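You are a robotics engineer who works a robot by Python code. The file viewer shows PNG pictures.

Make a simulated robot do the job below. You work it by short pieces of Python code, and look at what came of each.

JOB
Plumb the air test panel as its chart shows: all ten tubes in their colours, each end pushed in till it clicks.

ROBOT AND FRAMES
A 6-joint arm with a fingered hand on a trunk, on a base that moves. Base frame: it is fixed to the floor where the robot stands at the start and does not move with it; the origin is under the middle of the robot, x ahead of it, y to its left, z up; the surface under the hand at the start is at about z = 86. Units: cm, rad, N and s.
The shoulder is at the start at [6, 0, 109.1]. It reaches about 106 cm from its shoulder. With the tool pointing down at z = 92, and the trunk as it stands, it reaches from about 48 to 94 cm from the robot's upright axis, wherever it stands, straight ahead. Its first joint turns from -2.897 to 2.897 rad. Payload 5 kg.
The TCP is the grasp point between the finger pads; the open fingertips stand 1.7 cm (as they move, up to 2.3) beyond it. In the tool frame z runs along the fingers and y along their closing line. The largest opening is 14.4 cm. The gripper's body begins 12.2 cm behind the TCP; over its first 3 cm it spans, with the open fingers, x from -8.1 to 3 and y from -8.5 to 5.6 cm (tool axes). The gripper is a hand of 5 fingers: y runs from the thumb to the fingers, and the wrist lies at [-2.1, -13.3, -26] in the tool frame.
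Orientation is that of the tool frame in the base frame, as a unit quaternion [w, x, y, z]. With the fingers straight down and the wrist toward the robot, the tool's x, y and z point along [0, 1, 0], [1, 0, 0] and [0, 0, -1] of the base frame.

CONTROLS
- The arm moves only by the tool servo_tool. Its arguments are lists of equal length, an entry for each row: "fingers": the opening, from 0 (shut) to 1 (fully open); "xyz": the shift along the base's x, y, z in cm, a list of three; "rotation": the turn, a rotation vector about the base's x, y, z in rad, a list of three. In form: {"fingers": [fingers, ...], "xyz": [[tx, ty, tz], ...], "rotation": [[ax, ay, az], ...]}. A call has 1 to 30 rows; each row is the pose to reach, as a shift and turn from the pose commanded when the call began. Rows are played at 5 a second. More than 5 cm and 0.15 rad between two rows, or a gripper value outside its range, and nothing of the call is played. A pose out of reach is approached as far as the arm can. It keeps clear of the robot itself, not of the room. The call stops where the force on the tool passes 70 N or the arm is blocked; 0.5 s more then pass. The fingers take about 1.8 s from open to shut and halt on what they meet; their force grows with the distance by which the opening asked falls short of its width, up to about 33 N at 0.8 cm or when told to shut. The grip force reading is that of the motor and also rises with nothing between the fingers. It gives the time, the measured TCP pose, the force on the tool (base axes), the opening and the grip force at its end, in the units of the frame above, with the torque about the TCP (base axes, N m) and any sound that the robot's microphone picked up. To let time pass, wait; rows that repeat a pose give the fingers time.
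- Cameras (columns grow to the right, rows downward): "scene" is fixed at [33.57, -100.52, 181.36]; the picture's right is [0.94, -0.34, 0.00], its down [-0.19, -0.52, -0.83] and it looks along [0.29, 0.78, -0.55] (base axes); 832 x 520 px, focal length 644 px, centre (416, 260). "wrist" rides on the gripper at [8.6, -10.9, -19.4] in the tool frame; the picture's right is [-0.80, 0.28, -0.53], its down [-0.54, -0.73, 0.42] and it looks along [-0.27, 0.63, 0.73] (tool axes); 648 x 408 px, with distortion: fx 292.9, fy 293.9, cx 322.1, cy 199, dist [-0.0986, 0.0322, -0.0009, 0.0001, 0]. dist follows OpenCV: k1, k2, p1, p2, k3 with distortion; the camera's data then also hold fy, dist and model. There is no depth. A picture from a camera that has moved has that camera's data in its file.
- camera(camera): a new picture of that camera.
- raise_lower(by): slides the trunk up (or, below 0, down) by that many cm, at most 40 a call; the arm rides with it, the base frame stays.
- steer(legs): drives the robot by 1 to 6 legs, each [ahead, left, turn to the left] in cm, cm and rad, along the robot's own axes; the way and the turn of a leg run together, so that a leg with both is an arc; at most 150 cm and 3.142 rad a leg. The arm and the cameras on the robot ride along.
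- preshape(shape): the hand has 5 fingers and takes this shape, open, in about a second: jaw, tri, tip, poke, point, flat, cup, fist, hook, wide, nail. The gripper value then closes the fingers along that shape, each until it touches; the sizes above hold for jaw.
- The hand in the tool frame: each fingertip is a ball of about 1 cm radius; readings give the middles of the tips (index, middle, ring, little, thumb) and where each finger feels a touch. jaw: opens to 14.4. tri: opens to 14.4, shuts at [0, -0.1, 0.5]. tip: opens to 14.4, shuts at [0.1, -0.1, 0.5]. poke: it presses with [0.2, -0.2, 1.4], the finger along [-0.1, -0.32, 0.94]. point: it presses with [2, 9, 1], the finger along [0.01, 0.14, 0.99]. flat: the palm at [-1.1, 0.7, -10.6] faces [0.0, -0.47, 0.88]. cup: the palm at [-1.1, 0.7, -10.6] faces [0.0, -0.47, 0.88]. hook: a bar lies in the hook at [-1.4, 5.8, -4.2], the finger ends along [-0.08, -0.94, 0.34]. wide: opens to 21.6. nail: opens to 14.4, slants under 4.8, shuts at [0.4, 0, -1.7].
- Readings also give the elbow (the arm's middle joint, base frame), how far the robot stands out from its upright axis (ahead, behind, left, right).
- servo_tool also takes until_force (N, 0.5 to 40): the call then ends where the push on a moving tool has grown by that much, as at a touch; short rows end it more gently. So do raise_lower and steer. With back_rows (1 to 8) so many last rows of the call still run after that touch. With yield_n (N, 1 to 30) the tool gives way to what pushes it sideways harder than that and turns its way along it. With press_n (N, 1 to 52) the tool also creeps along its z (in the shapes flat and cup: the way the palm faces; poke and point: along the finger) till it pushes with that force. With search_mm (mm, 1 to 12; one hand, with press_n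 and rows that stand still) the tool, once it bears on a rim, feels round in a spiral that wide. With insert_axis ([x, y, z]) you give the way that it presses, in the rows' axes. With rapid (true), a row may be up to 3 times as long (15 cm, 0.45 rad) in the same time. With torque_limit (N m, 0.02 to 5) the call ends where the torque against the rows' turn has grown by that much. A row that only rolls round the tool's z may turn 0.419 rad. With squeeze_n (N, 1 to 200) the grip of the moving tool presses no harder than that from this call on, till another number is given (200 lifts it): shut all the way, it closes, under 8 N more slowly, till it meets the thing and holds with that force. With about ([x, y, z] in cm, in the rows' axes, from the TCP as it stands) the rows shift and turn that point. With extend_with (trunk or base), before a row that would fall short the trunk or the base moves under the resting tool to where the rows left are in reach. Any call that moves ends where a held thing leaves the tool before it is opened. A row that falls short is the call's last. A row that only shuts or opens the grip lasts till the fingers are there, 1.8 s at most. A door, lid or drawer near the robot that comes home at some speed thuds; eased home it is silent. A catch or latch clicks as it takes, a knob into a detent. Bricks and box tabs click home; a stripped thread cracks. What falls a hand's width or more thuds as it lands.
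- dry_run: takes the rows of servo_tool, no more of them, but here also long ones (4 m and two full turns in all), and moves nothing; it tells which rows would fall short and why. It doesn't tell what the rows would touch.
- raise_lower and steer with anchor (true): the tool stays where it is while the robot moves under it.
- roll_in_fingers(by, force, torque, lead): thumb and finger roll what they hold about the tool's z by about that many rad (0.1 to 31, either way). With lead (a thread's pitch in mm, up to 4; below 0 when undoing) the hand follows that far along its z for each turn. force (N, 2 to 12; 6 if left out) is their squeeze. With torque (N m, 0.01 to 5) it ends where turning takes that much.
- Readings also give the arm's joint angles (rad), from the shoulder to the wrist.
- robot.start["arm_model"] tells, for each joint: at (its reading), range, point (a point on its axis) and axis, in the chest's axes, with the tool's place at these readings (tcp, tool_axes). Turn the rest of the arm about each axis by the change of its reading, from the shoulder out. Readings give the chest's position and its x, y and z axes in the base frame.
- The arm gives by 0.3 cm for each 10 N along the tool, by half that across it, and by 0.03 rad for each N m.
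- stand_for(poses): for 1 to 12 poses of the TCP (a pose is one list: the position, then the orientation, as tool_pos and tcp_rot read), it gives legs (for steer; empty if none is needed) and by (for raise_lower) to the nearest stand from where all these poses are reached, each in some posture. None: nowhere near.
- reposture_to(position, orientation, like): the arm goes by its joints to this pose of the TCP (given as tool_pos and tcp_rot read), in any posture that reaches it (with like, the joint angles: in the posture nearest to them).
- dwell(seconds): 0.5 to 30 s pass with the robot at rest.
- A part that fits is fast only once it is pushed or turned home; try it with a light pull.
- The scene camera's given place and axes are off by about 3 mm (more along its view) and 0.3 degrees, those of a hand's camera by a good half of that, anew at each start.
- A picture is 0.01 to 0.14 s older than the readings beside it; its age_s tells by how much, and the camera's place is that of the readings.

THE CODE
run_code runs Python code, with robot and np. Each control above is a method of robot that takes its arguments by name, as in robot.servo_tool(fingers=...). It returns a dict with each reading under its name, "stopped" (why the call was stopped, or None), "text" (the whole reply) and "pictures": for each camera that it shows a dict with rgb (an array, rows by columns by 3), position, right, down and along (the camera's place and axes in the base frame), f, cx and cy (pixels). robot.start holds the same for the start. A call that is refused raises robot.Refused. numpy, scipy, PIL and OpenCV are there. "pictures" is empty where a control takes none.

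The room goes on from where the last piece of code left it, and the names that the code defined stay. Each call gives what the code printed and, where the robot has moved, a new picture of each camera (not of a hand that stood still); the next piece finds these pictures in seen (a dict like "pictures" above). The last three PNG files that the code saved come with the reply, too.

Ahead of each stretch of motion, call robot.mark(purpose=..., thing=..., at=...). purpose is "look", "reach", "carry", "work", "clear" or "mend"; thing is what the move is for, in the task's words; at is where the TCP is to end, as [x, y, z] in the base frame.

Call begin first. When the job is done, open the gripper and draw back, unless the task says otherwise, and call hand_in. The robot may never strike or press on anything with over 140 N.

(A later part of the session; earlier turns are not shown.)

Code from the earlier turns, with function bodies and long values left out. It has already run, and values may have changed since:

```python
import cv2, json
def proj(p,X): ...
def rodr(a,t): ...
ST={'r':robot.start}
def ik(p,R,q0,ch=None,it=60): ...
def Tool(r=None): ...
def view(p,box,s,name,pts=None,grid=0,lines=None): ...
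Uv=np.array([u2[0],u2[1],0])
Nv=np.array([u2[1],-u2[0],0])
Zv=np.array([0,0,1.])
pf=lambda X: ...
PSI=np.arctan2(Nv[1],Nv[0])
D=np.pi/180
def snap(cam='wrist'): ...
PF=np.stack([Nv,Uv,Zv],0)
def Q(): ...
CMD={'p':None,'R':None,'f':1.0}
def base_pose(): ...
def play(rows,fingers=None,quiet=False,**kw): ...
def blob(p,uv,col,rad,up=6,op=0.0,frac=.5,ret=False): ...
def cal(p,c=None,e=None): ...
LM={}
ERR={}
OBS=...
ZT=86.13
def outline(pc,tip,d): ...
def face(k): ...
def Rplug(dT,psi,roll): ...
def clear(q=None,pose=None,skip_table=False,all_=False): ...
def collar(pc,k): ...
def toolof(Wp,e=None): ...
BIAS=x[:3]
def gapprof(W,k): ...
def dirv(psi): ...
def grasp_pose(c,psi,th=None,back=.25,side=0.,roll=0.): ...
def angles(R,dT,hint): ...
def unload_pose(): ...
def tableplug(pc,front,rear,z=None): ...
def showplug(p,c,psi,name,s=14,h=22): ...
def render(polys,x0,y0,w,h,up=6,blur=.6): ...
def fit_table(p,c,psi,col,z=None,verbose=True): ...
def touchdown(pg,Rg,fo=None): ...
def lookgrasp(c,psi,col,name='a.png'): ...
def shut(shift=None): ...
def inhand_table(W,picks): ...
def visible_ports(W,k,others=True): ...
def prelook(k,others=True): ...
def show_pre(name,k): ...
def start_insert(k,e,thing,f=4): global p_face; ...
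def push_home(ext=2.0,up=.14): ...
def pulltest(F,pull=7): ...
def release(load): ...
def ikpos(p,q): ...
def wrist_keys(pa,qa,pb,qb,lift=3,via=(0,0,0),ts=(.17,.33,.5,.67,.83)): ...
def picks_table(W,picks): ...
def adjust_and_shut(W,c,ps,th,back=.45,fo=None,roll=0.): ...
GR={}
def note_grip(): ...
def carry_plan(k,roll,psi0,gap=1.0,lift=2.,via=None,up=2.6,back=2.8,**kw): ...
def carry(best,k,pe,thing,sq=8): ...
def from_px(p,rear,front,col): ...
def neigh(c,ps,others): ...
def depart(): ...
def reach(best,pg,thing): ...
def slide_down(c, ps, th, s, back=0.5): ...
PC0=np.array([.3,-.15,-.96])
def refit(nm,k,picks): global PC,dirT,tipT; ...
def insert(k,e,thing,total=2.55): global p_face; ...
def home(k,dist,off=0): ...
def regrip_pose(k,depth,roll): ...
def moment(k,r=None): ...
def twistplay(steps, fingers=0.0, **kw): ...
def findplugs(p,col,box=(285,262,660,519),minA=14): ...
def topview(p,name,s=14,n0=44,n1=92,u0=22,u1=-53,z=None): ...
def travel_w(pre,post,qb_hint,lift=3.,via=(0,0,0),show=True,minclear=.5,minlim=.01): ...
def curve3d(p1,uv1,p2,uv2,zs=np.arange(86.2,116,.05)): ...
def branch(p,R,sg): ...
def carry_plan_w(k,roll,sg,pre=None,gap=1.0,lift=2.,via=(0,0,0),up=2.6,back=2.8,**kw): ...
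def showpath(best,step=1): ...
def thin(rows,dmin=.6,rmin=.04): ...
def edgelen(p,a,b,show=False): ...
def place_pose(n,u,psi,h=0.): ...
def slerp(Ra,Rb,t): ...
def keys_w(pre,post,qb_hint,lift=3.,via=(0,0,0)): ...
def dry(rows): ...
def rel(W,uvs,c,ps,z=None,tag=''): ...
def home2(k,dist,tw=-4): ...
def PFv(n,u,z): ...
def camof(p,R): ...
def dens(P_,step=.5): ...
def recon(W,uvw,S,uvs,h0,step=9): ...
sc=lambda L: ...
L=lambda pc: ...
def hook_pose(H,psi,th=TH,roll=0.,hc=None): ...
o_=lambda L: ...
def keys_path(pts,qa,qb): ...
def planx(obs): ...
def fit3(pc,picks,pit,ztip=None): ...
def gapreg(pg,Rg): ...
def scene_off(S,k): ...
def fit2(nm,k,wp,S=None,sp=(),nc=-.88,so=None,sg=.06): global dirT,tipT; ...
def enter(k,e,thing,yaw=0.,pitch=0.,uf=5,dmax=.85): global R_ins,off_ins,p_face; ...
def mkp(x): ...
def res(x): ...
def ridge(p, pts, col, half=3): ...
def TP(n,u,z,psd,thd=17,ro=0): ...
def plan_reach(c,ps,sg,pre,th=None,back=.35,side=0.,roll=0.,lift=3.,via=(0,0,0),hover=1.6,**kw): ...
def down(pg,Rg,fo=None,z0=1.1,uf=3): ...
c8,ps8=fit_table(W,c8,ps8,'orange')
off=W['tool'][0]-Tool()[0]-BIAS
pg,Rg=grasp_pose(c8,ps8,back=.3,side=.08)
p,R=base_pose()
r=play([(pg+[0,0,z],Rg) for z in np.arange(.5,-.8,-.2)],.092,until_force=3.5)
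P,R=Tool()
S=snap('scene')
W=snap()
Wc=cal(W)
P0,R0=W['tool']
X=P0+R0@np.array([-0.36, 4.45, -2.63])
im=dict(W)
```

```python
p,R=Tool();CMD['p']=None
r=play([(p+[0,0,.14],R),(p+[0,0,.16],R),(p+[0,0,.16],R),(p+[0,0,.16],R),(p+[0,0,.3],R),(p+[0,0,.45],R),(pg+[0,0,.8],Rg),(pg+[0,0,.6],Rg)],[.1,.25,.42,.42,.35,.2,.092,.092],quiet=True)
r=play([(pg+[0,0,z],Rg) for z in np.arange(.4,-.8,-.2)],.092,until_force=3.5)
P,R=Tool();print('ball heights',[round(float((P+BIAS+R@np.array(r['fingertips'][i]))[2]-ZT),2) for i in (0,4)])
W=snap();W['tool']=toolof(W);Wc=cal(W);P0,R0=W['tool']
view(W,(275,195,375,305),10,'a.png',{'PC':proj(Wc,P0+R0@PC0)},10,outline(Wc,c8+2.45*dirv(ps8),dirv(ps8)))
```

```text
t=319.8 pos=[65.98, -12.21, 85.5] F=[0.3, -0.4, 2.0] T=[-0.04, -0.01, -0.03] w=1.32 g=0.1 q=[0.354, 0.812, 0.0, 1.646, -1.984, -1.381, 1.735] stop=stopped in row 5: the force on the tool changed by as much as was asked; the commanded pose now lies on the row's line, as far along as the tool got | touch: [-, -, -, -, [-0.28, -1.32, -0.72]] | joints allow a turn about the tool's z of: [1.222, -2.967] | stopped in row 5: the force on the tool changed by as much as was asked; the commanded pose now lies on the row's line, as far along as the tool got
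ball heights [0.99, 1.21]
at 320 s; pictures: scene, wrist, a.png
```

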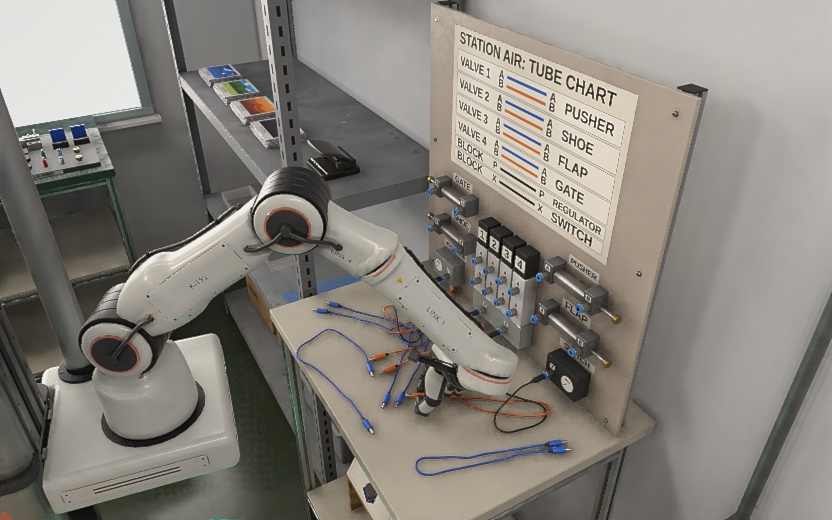

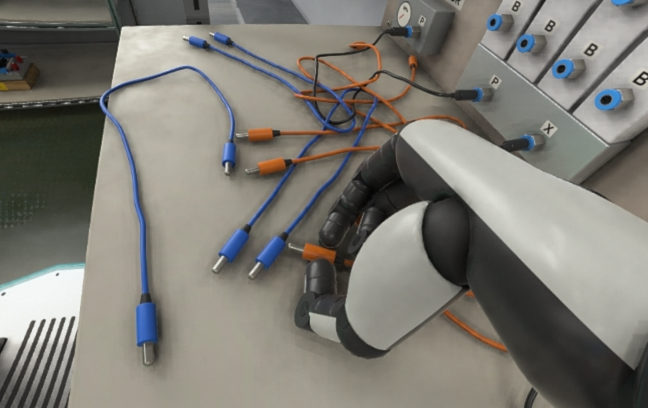

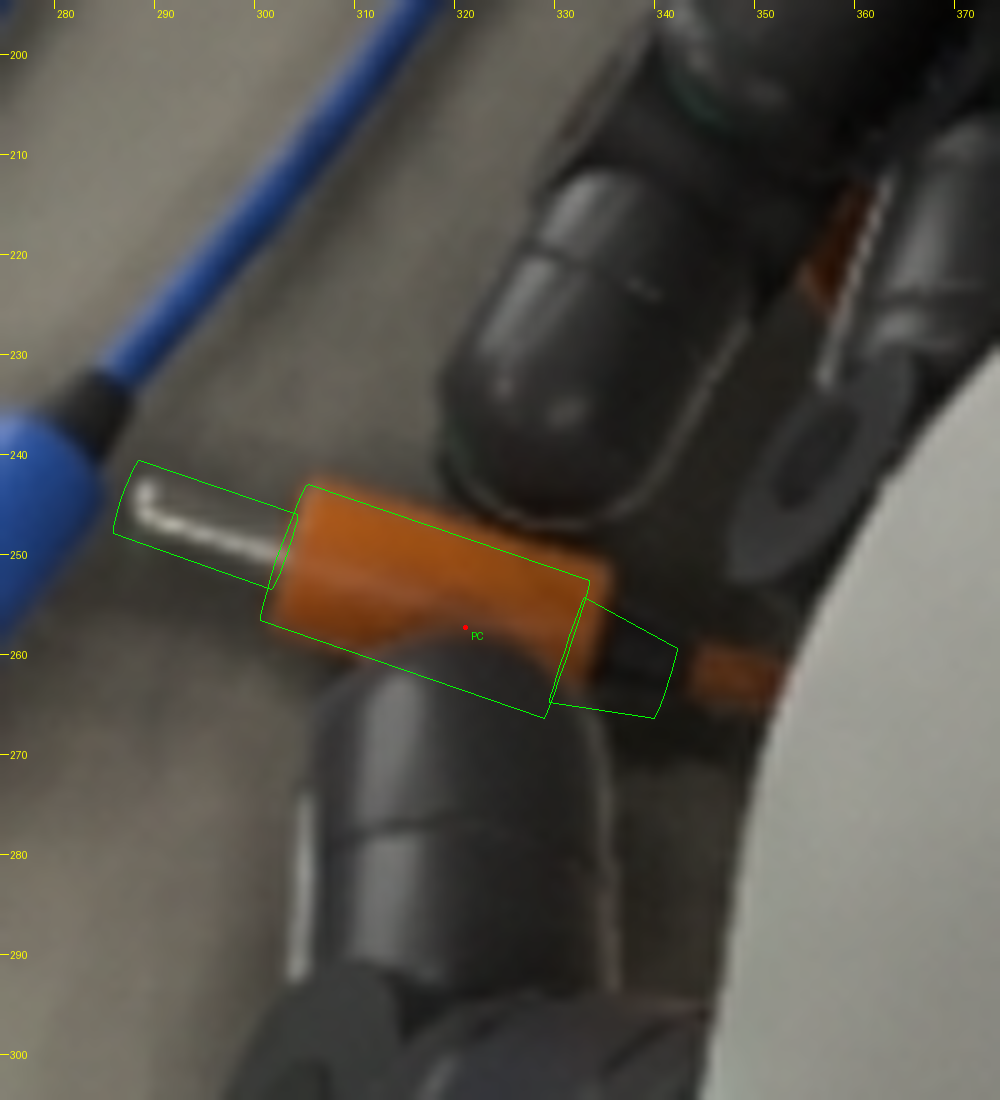

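```python
r=shut();W=snap();W['tool']=toolof(W);view(W,(275,220,365,290),12,'a.png',None,10)
```

```text
t=321.2 pos=[65.97, -12.2, 85.45] F=[-0.2, -0.5, 1.3] T=[-0.04, 0.02, 0.0] w=0.69 g=5.9 q=[0.354, 0.813, 0.0, 1.646, -1.984, -1.379, 1.735] stop=None | mean force: [-0.02, -0.02, 1.56] | touch: [[0.24, 0.49, -1.45], -, -, -, [0.13, -0.9, -1.29]] | joints allow a turn about the tool's z of: [1.222, -2.967]
[[0.5, 1.18, -1.62], [-1.19, -0.63, -7.68], [-3.55, -0.94, -8.63], [-5.07, -1.0, -9.47], [0.3, -1.51, -1.83]]
at 321 s; pictures: scene, wrist, a.png
```

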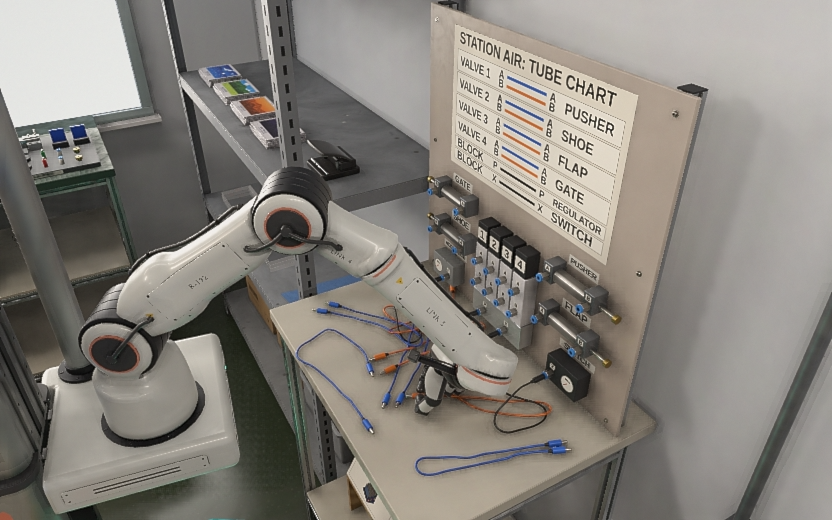

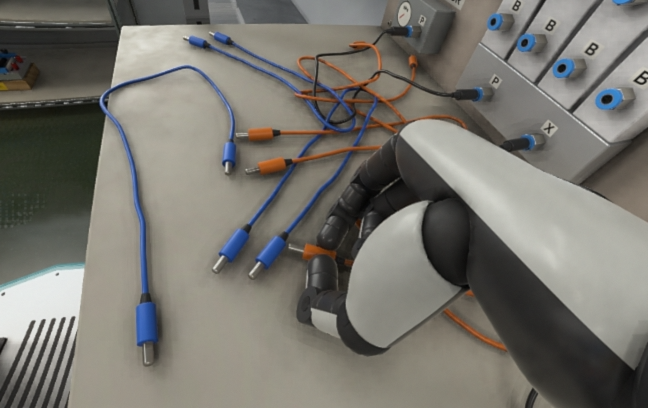

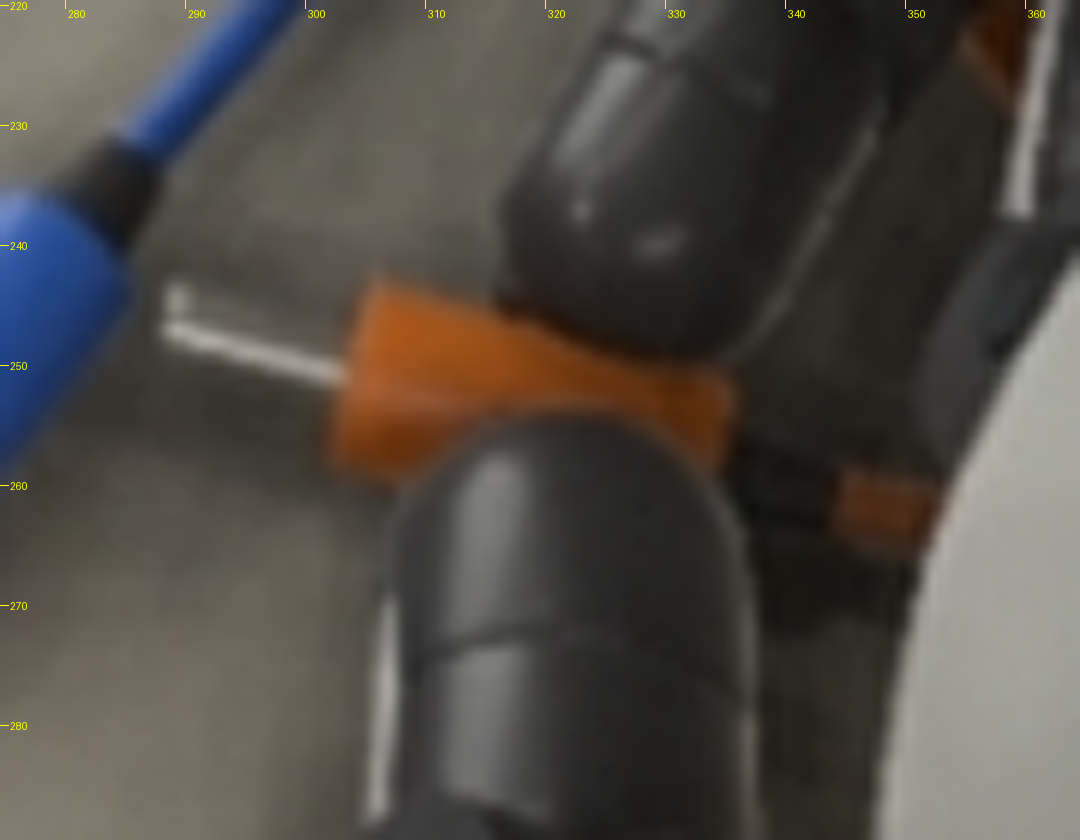

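```python
tipT,dirT=inhand_table(W,[(0,(288,246.2)),(1.3,(303.5,250.8)),(4.4,(344,261.5))]);note_grip()
best,pe=carry_plan_w('3B',10,+1,lift=3.,via=1.5*Nv)
showpath(best,2)
```

```text
tip [ 2.8  -0.29  0.01] dir [ 0.9  -0.07  0.42] pitch,yaw 25.125955554891743 -4.179976247220348 scale 1.018
{'w': 0.69, 'c': array([ 0.33, -0.09, -1.15]), 'pitch': np.float64(0.4385306521426197), 'yaw': np.float64(-0.07295434816915154)}
at full depth [-0.26  0.54  0.    1.7  -1.05  0.93  2.23] [(1.2, '2B:thb2'), (1.4, '4B:idx2'), (1.6, '2A:thb3'), (1.9, '4A:kn1')]
{'ok': True, 'n': 24, 'lim': 0.36, 'minj6': 0.0, 'clear': (1.0, 'table:thb2'), 'qend': array([-0.27,  0.48,  0.  ,  1.79, -1.07,  0.9 ,  2.27])}
[ 63.1 -23.1  88.1] psi 158 pitch 0 [ 0.35  0.78  0.    1.66 -1.99 -1.4   1.76] (2.7, 'table:thb2')
[ 64.3 -22.8  91.2] psi 146 pitch -0 [ 0.37  0.67  0.    1.76 -1.93 -1.29  1.83] (5.8, 'table:thb2')
[ 65.9 -22.3  92. ] psi 131 pitch -1 [ 0.37  0.58  0.    1.88 -1.86 -1.09  1.86] (6.7, 'table:thb2')
[ 67.5 -21.9  93.4] psi 117 pitch -1 [ 0.34  0.48  0.    1.99 -1.78 -0.89  1.9 ] (8.1, 'table:thb2')
[ 69.2 -21.3  94.8] psi 103 pitch -2 [ 0.29  0.39  0.    2.09 -1.7  -0.68  1.95] (8.2, '4B:pip')
[ 70.9 -20.8  96.1] psi 88 pitch -2 [ 0.22  0.31  0.    2.16 -1.61 -0.45  2.  ] (7.3, '4B:pip')
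[ 72.6 -20.2  97.2] psi 74 pitch -2 [ 0.11  0.26  0.    2.2  -1.51 -0.2   2.06] (7.0, '4B:pip')
[ 74.1 -19.6  98. ] psi 61 pitch -1 [ 0.02  0.24  0.    2.2  -1.41  0.03  2.11] (6.8, '4A:pip')
[ 75.5 -19.   98.6] psi 46 pitch -0 [-0.09  0.25  0.    2.16 -1.32  0.29  2.17] (6.8, '4A:kn1')
[ 76.8 -18.5  98.8] psi 32 pitch 0 [-0.18  0.3   0.    2.08 -1.23  0.53  2.23] (6.9, '4A:kn1')
[ 77.4 -18.1  98.8] psi 18 pitch 0 [-0.24  0.35  0.    1.98 -1.14  0.75  2.29] (7.1, '4B:idx')
[ 80.  -17.7  98.3] psi 9 pitch 0 [-0.27  0.45  0.    1.84 -1.08  0.89  2.3 ] (4.8, '2B:thb2')
at 321 s; pictures: none, as the robot has not moved
```

```python
p,R=Tool();rows=[(p+[0,0,.6],R)]+best[0]
robot.mark(purpose='carry',thing='orange tube end to valve 3 B',at=pe.tolist());CMD['p']=None
r=play(rows,0.0,squeeze_n=6);print(r['fingertips'])
nm,W=prelook('3B');S=snap('scene');u=proj(cal(S),face('3B'));view(S,(u[0]-24,u[1]-14,u[0]+12,u[1]+14),26,'b.png',None,10)
```

```text
t=327.4 pos=[83.26, -4.13, 97.2] F=[0.7, -0.6, -0.8] T=[-0.01, 0.0, 0.01] w=0.46 g=2.8 q=[-0.26, 0.483, 0.0, 1.785, -1.061, 0.901, 2.258] stop=None | touch: [[0.06, 0.55, -0.99], -, -, -, [0.3, -0.66, -0.78]] | joints allow a turn about the tool's z of: [2.443, -1.047]
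[[0.35, 1.35, -1.52], [-1.25, -0.46, -7.75], [-3.49, -0.79, -8.77], [-5.21, -0.85, -9.52], [0.41, -1.46, -1.83]]
3B [-0.26  1.23] area ratio 0.95
1A [-0.24  0.22] area ratio 0.99
1B [-0.09  0.49] area ratio 0.99
2A [-0.45  0.83] area ratio 0.94
2B [-0.09  0.97] area ratio 0.99
3A [-0.38  1.14] area ratio 0.97
4A [-0.32  0.89] area ratio 0.96
4B [-0.12  0.74] area ratio 0.93
pose err [-0.01 -0.02  0.04]
model px tip [287.99 246.34] front [304.28 250.81] end [343.28 261.37]
tip rel port (n,u,z) [-0.96 -0.24 -0.13] dir yaw,pitch [-0.11 -0.34]
at 328 s; pictures: scene, wrist, a.png, b.png
```

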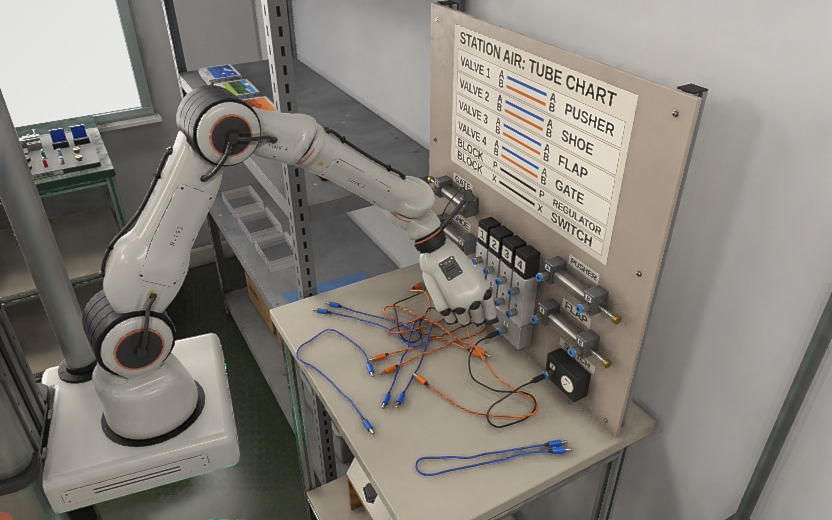

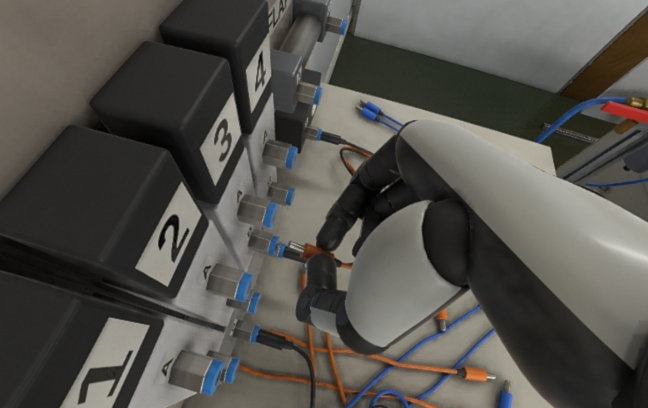

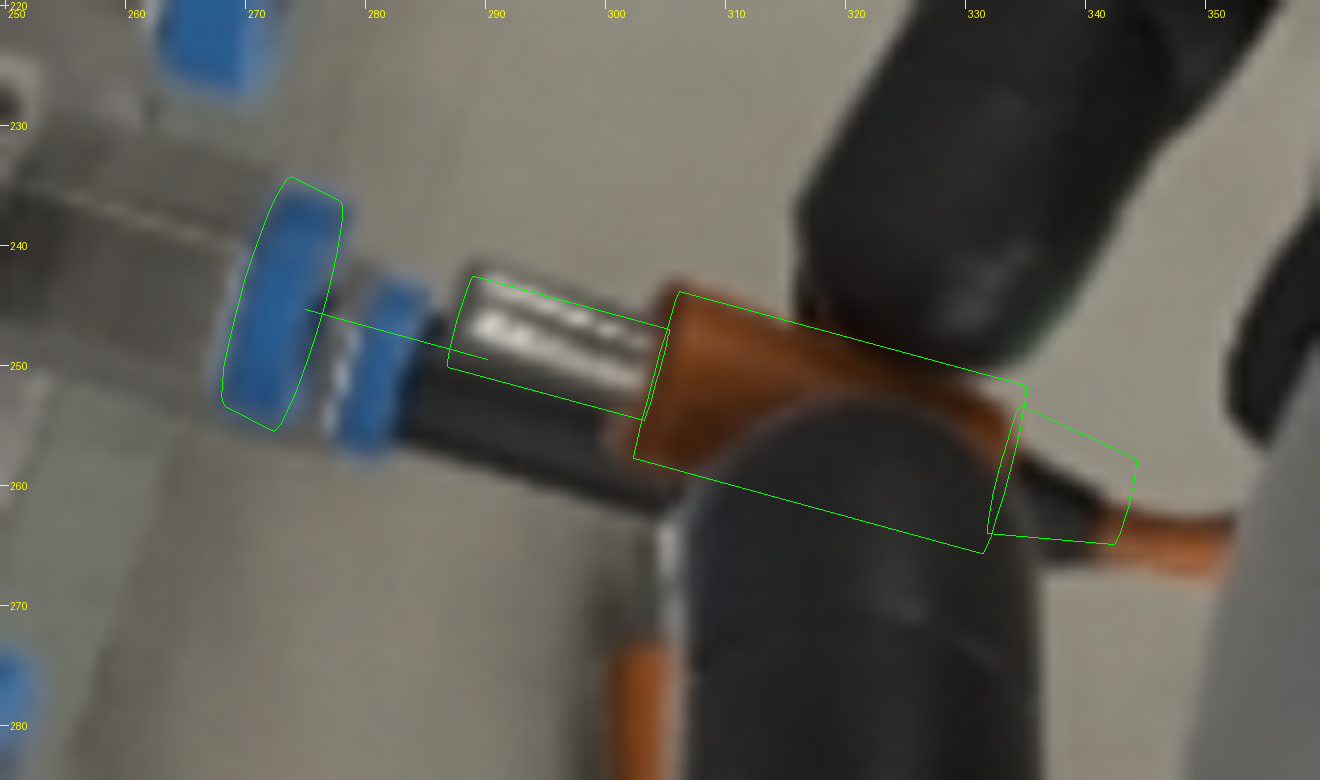

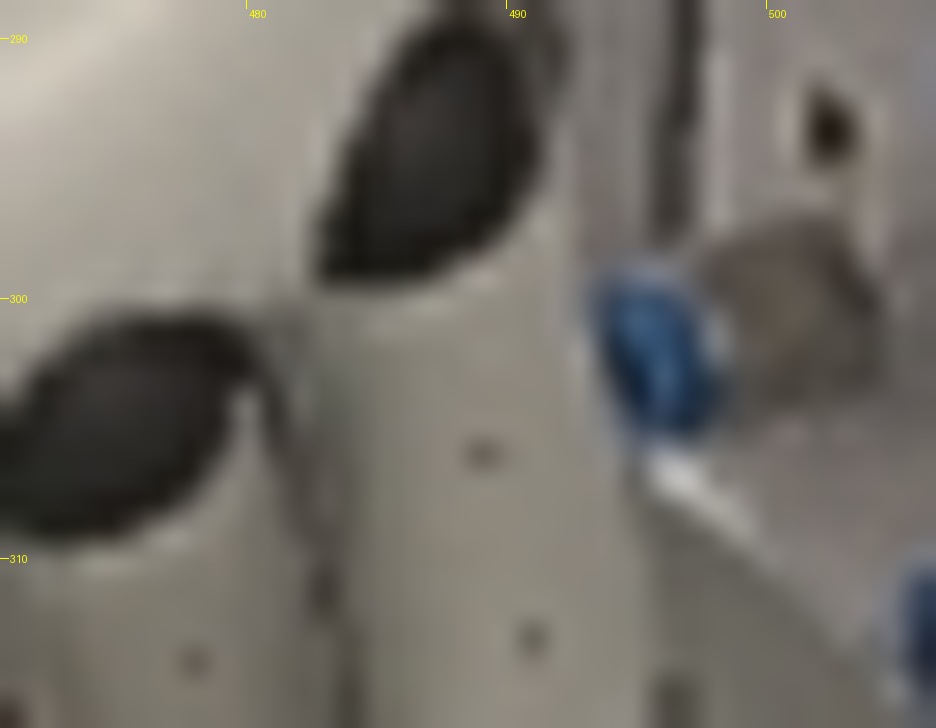

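```python
def avgsnap(n=6,cam='wrist'):
    ps=[snap(cam) for i in range(n)];W=dict(ps[-1]);W['rgb']=np.mean([p['rgb'].astype(float) for p in ps],0).round().astype(np.uint8);W['tool']=toolof(W) if cam=='wrist' else None;return W
Wa=avgsnap()
def gam(W,g=.6):
    im=dict(W);im['rgb']=(255*(W['rgb']/255.)**g).astype(np.uint8);return im
view(gam(Wa),(280,232,356,276),17,'a.png',None,10)
print(ST['r']['time_s'])
```

```text
327.4
at 328 s; pictures: a.png
```

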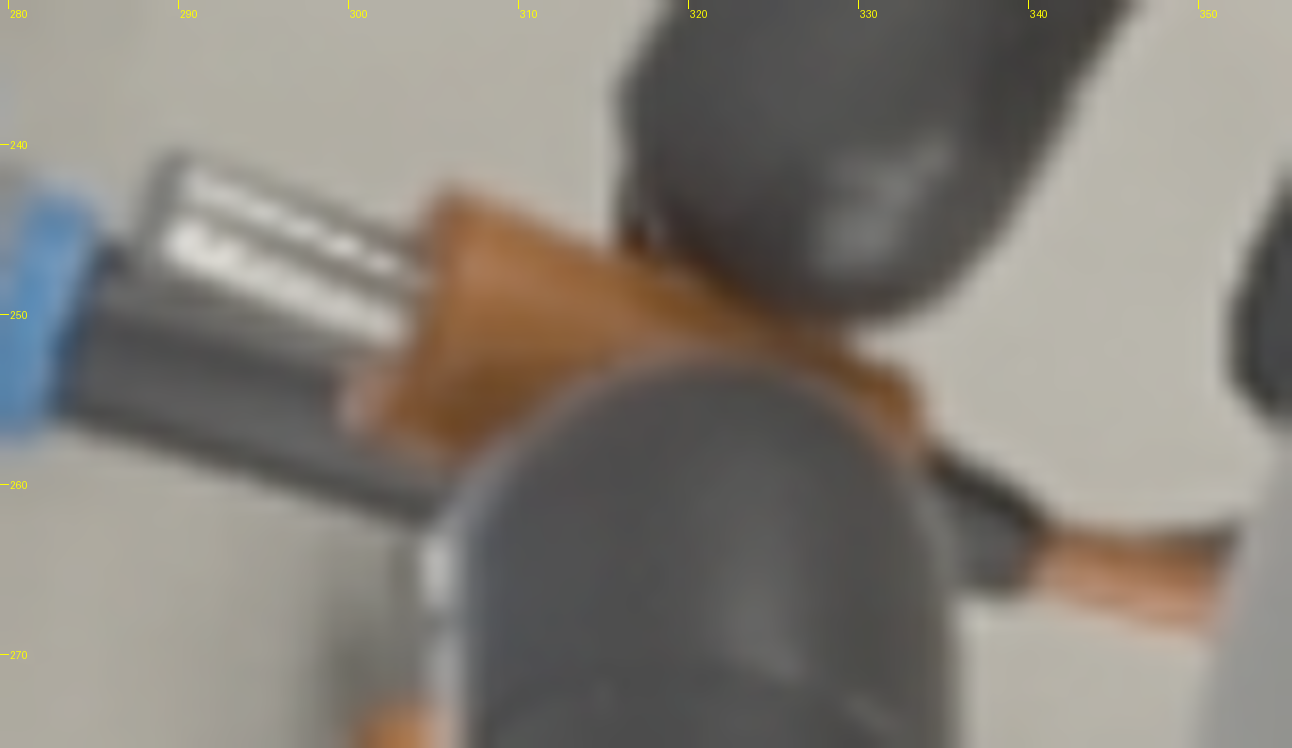

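```python
p,R=base_pose();t=p+R@tipT
def yawed(a,back=0.):
    Rn=rodr(Zv,a*D)@R;return t-back*Nv-Rn@tipT,Rn
rows=[yawed(-7,.3),yawed(-14,.5),yawed(-19,.6),yawed(-21,.6)]
print(clear(ik(*rows[-1],Q())[0],skip_table=True,all_=True))
robot.mark(purpose='look',thing='orange tube end',at=rows[-1][0].tolist())
r=play(rows,0.0);print(r['fingertips'])
nm,W=prelook('3B');S=avgsnap(4,'scene');u=proj(cal(S),face('3B'));view(S,(u[0]-24,u[1]-14,u[0]+12,u[1]+14),26,'b.png',None,10)
```

```text
[(2.5, '2B:thb2'), (2.9, '2A:thb3'), (3.2, '1A:thb3'), (3.4, '1B:thb2')]
t=329.5 pos=[82.6, -3.43, 97.15] F=[0.5, -0.1, 0.3] T=[-0.02, 0.0, 0.02] w=0.34 g=3.1 q=[-0.333, 0.595, 0.0, 1.607, -1.061, 1.258, 2.407] stop=None | touch: [[0.09, 0.49, -0.9], -, -, -, [0.45, -0.65, -0.85]] | joints allow a turn about the tool's z of: [1.745, -1.571]
[[0.48, 1.18, -1.53], [-1.17, -0.33, -8.09], [-3.6, -0.65, -9.12], [-5.2, -0.84, -9.83], [0.39, -1.35, -1.68]]
3B [0.81 0.75] area ratio 1.54
2A [1.18 4.67] area ratio 1.68
2B [-3.84 -6.03] area ratio 2.58
3A [ 0.28 -6.42] area ratio 1.72
4A [-0.66 -0.96] area ratio 1.07
4B [-2.49  5.39] area ratio 2.58
flapA [-0.52 -0.29] area ratio 1.04
pose err [-0.03  0.02 -0.02]
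model px tip [287.91 246.33] front [304.2 250.8] end [343.19 261.36]
tip rel port (n,u,z) [-1.63 -0.16 -0.01] dir yaw,pitch [-21.34  -0.26]
at 330 s; pictures: scene, wrist, a.png, b.png
```

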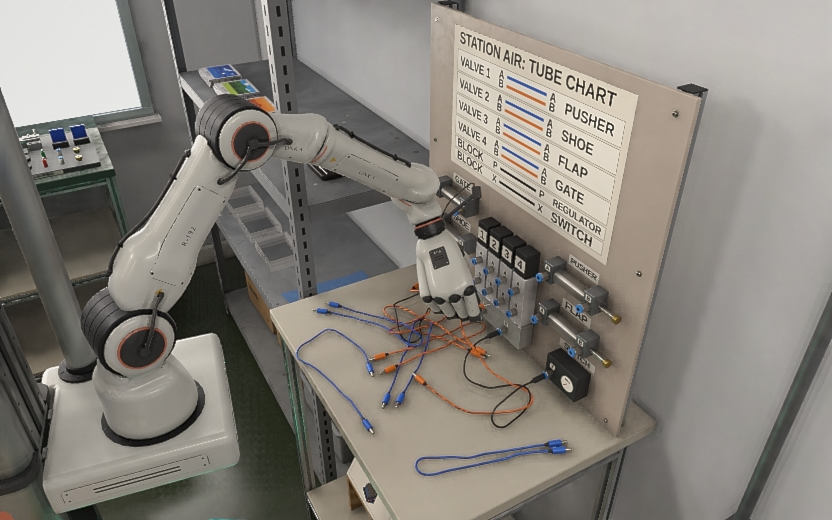

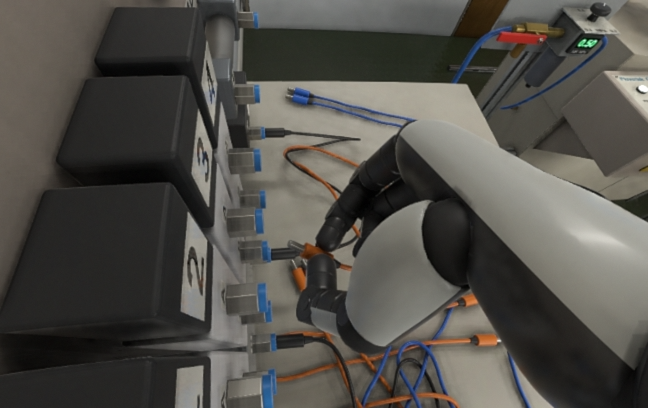

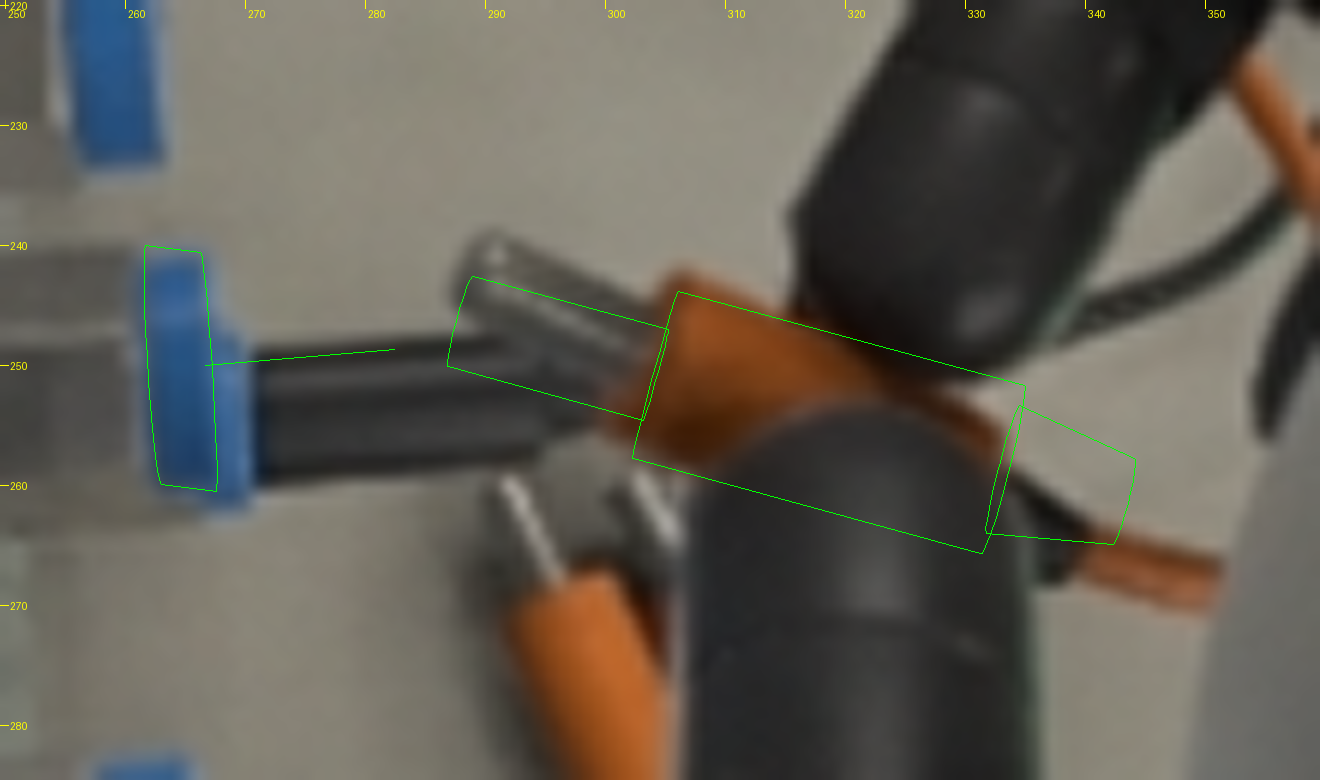

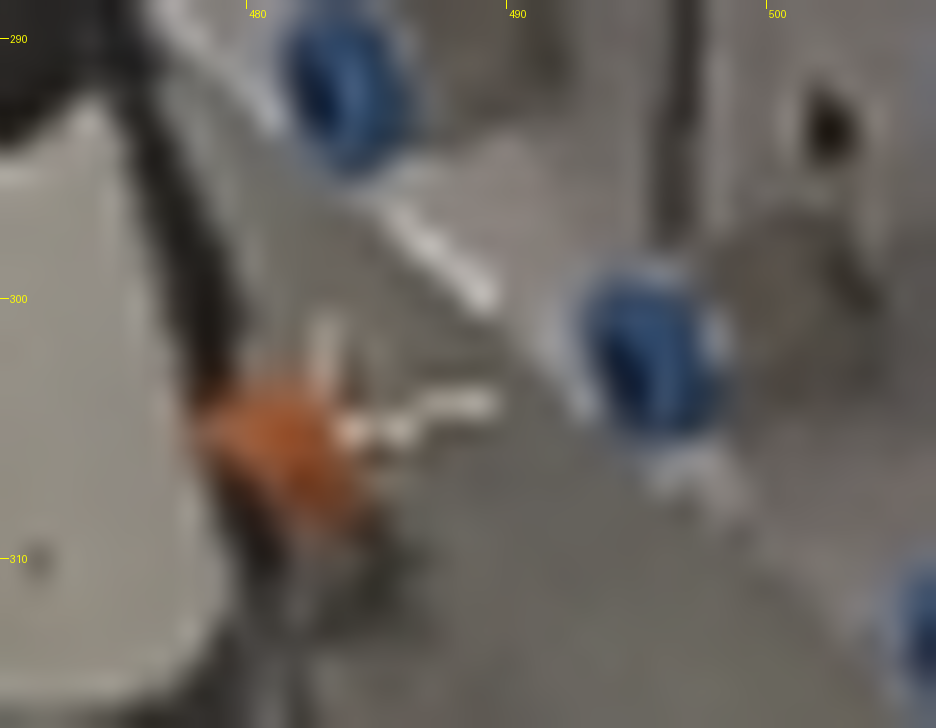

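```python
OBS[:]=[o for o in OBS if o[0]!=nm];ERR.pop(nm,None)
so3=scene_off(S,'3B')
e=fit2(nm,'3B',[(0,(288.7,242.5)),(1.3,(303.2,249.2)),(4.4,(339.3,266))],S,[(0,(489.4,304.2)),(1.3,(483.5,305.6))],nc=-.85,sg=.15)
print('axis normal coord',(tipT-2.7*dirT)@np.array([-.42,0,.906]),tipT-2.7*dirT)
```

```text
tip [ 3.   -0.18 -0.36] pitch,yaw [10.52 -1.2 ] res [-0.4 -0.1  1.2  0.7 -0.2 -0.1  0.9  0.1  0.4 -0.1  0.1  0.2 -0.3 -1.3  0.5] so [ 0.16 -0.19]
model px tip [288.5  242.43] front [303.8  249.56] end [339.21 265.93]
tip rel port (n,u,z) [-1.65 -0.36  0.4 ] dir yaw,pitch [-25.93  13.65]
axis normal coord -0.9191030430052564 [ 0.34 -0.12 -0.86]
at 330 s; pictures: b.png, a.png
```

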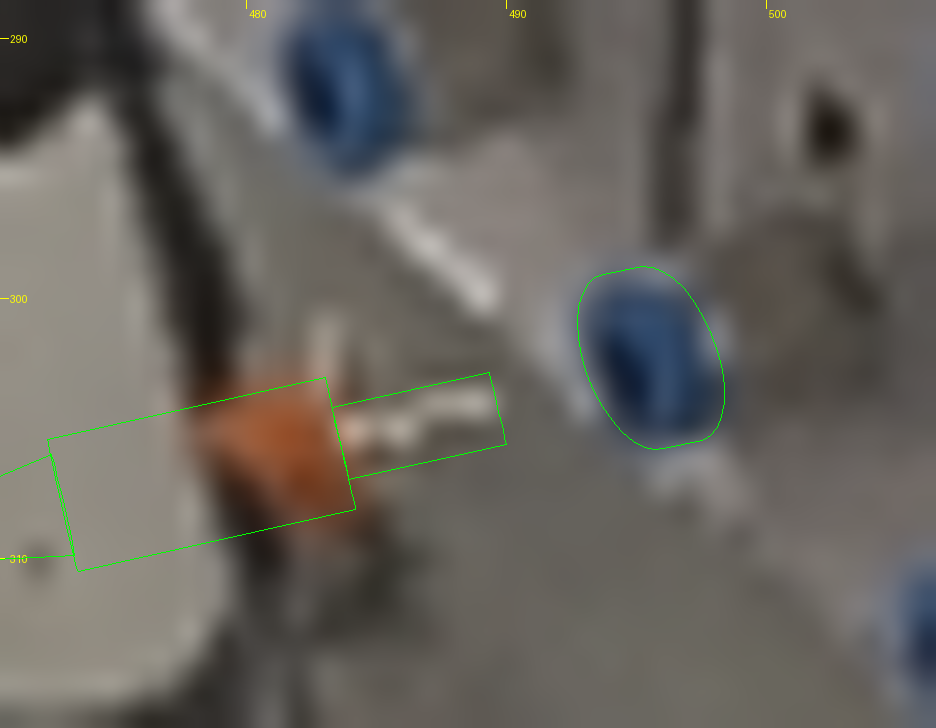

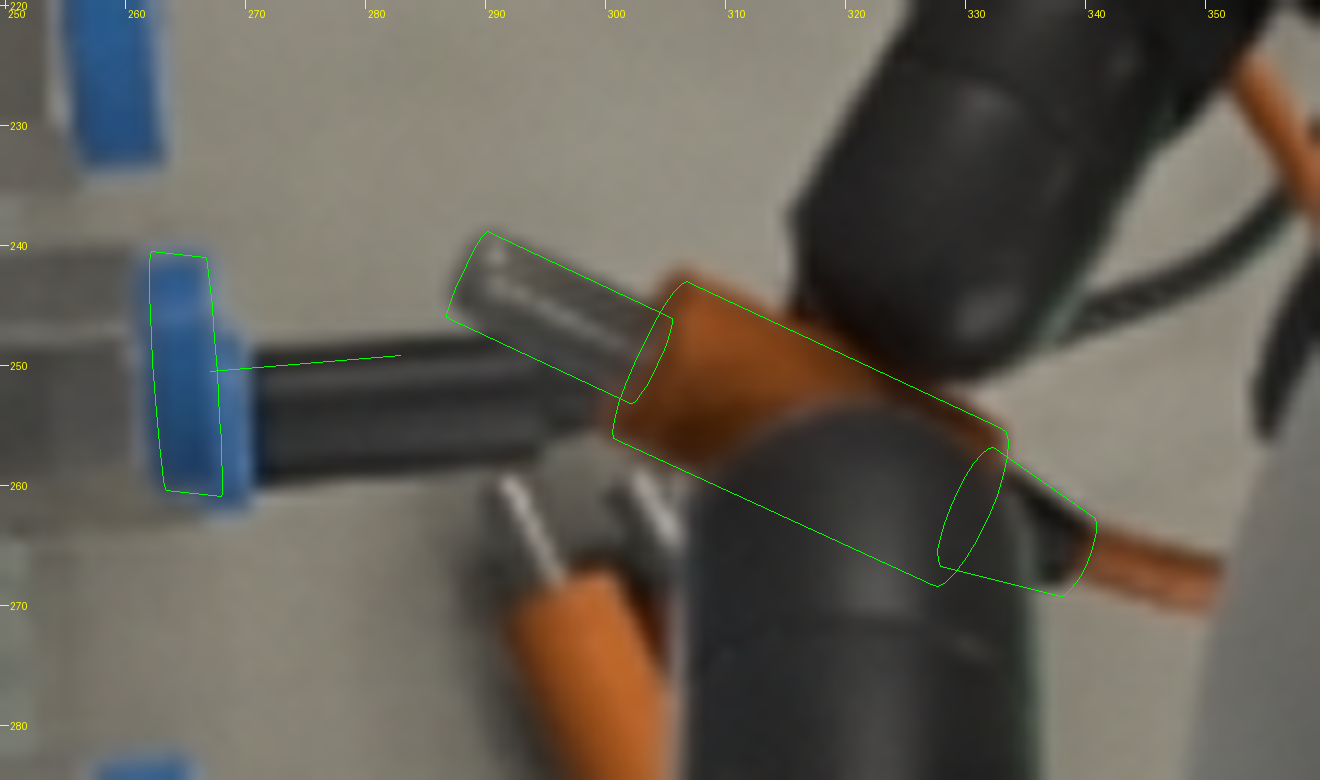

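```python
GR.update(pitch=np.arctan2(dirT[2],dirT[0]),yaw=np.arcsin(dirT[1]))
def aim(k,gap,roll,up=0.):
    R=rodr(Uv,-up*D)@Rplug(dirT,PSI,roll*D);return face(k)-gap*Nv-R@tipT-BIAS,R
pe,Re=aim('3B',.55,10,2.);print(clear(ik(pe+1.4*Nv,Re,Q())[0],skip_table=True,all_=True))
p,R=base_pose();t0=p+R@tipT;t1=pe+Re@tipT
rows=[]
for a in (.15,.35,.55,.75,.9,1,1):
    Rn=slerp(R,Re,a);rows.append((t0+(t1-t0)*a*a-Rn@tipT,Rn))
robot.mark(purpose='carry',thing='orange tube end to valve 3 B',at=pe.tolist())
r=play(rows,0.0,squeeze_n=8);print(r['fingertips'])
nm,W=prelook('3B')
```

```text
[(1.1, '4A:kn1'), (1.5, '2A:thb3'), (1.6, '4B:idx2'), (1.6, 'panel:cam')]
t=332.2 pos=[83.47, -4.26, 97.29] F=[-0.6, 0.2, 0.0] T=[-0.03, 0.0, 0.0] w=0.36 g=3.3 q=[-0.236, 0.56, 0.0, 1.602, -0.927, 1.1, 1.826] stop=None | touch: [[0.02, 0.53, -0.81], -, -, -, [0.32, -0.57, -1.07]] | joints allow a turn about the tool's z of: [2.443, -1.047]
[[0.44, 1.27, -1.5], [-1.19, -0.42, -7.96], [-3.63, -0.76, -8.93], [-5.16, -0.88, -9.7], [0.29, -1.29, -1.81]]
3B [0.8  0.28] area ratio 1.04
miss 1A
1B [3.47 6.57] area ratio 2.31
2A [-2.08  3.42] area ratio 1.46
2B [ 8.   -5.25] area ratio 2.63
3A [ 0.97 -0.21] area ratio 0.96
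4B [ 0.91 -0.71] area ratio 0.99
pose err [ 0.02  0.02 -0.02]
model px tip [288.59 242.5 ] front [303.88 249.63] end [339.28 265.98]
tip rel port (n,u,z) [-0.5  -0.3  -0.12] dir yaw,pitch [-0.51  1.91]
at 332 s; pictures: scene, wrist, a.png
```

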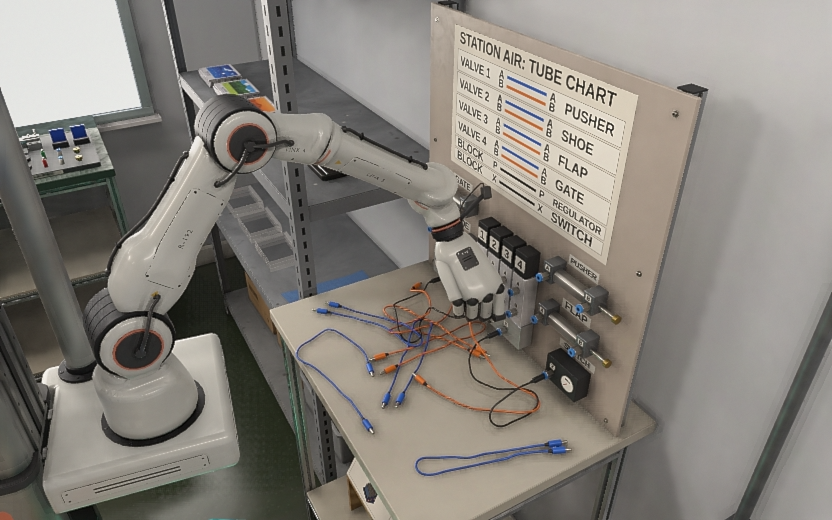

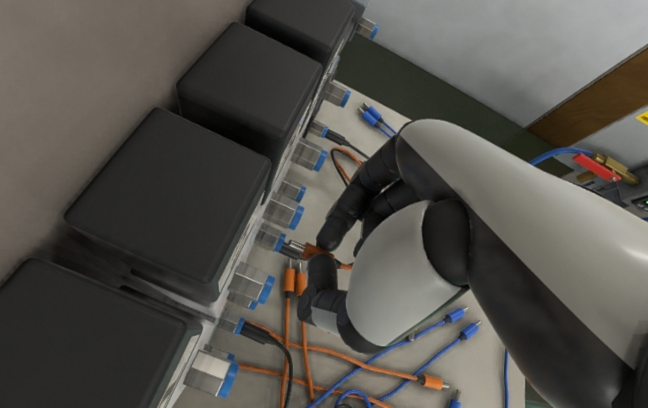

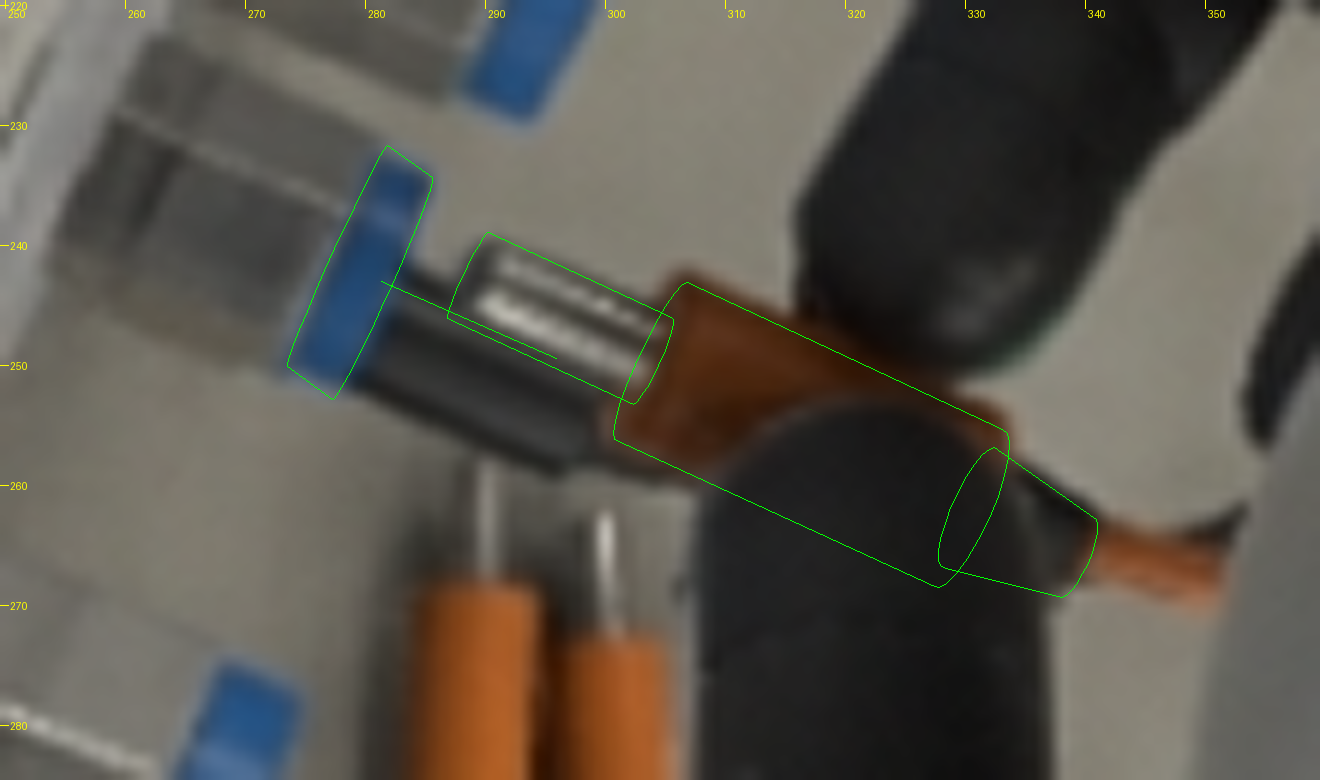

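```python
def camerr(k,quiet=False):
    # tip relative to the port, from the wrist camera's pose, corrected by the port's own collar
    W=snap();W['tool']=toolof(W);pc=cal(W);P0,R0=W['tool']
    z=(LM[k]-pc['position'])@pc['along'];sc_=W['f']/z;b=blob(W,proj(pc,LM[k]),'blue',max(3,.6*sc_),up=4)
    m=cv2.moments(collar(pc,k)[0]);duv=np.zeros(2);ar=0
    if b:
        ar=b[1]/abs(m['m00'])
        if .8<ar<1.25: duv=b[0]-np.array([m['m10'],m['m01']])/m['m00']
    dX=(duv[0]*pc['right']+duv[1]*pc['down'])/sc_
    e=PF@(P0+R0@tipT-face(k)-dX);d=R0@dirT
    view(W,(262,220,356,280),13,'a.png',None,10,outline(pc,P0+R0@tipT,d)+[c+duv for c in collar(pc,k)]+[proj(pc,[face(k),face(k)-1.2*Nv])+duv])
    if not quiet: print('tip rel port',e.round(2),'yaw,pitch',np.degrees([np.arcsin(d@Uv),np.arcsin(d[2])]).round(1),'collar px',duv.round(1),'%.2f'%ar,'reading',(PF@(Tool()[0]+BIAS+Tool()[1]@tipT-face(k))).round(2))
    return e,W
def nudge(k,e,gap,off=(0,0)):
    p,R=base_pose();d=(np.array([-gap,off[0],off[1]])-e)@PF
    r=play([(p+d*.7,R),(p+d,R)],0.0,quiet=True);print('w',r['width'],'g',r['grip_force'],'F',(PF@r['ft_force']).round(1),r['stopped']);return camerr(k)
e,W=camerr('3B')
e,W=nudge('3B',e,.25)
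```

```text
tip rel port [-0.48 -0.32 -0.09] yaw,pitch [-0.5  1.9] collar px [0.8 0.1] 1.02 reading [-0.41 -0.23 -0.17]
w 0.37 g 3.3 F [ 0.6 -1.2 -0.1] None
tip rel port [-0.28 -0.06 -0.01] yaw,pitch [-0.6  1.9] collar px [1.6 0.5] 1.06 reading [-0.33 -0.06 -0.12]
at 333 s; pictures: scene, wrist, a.png
```

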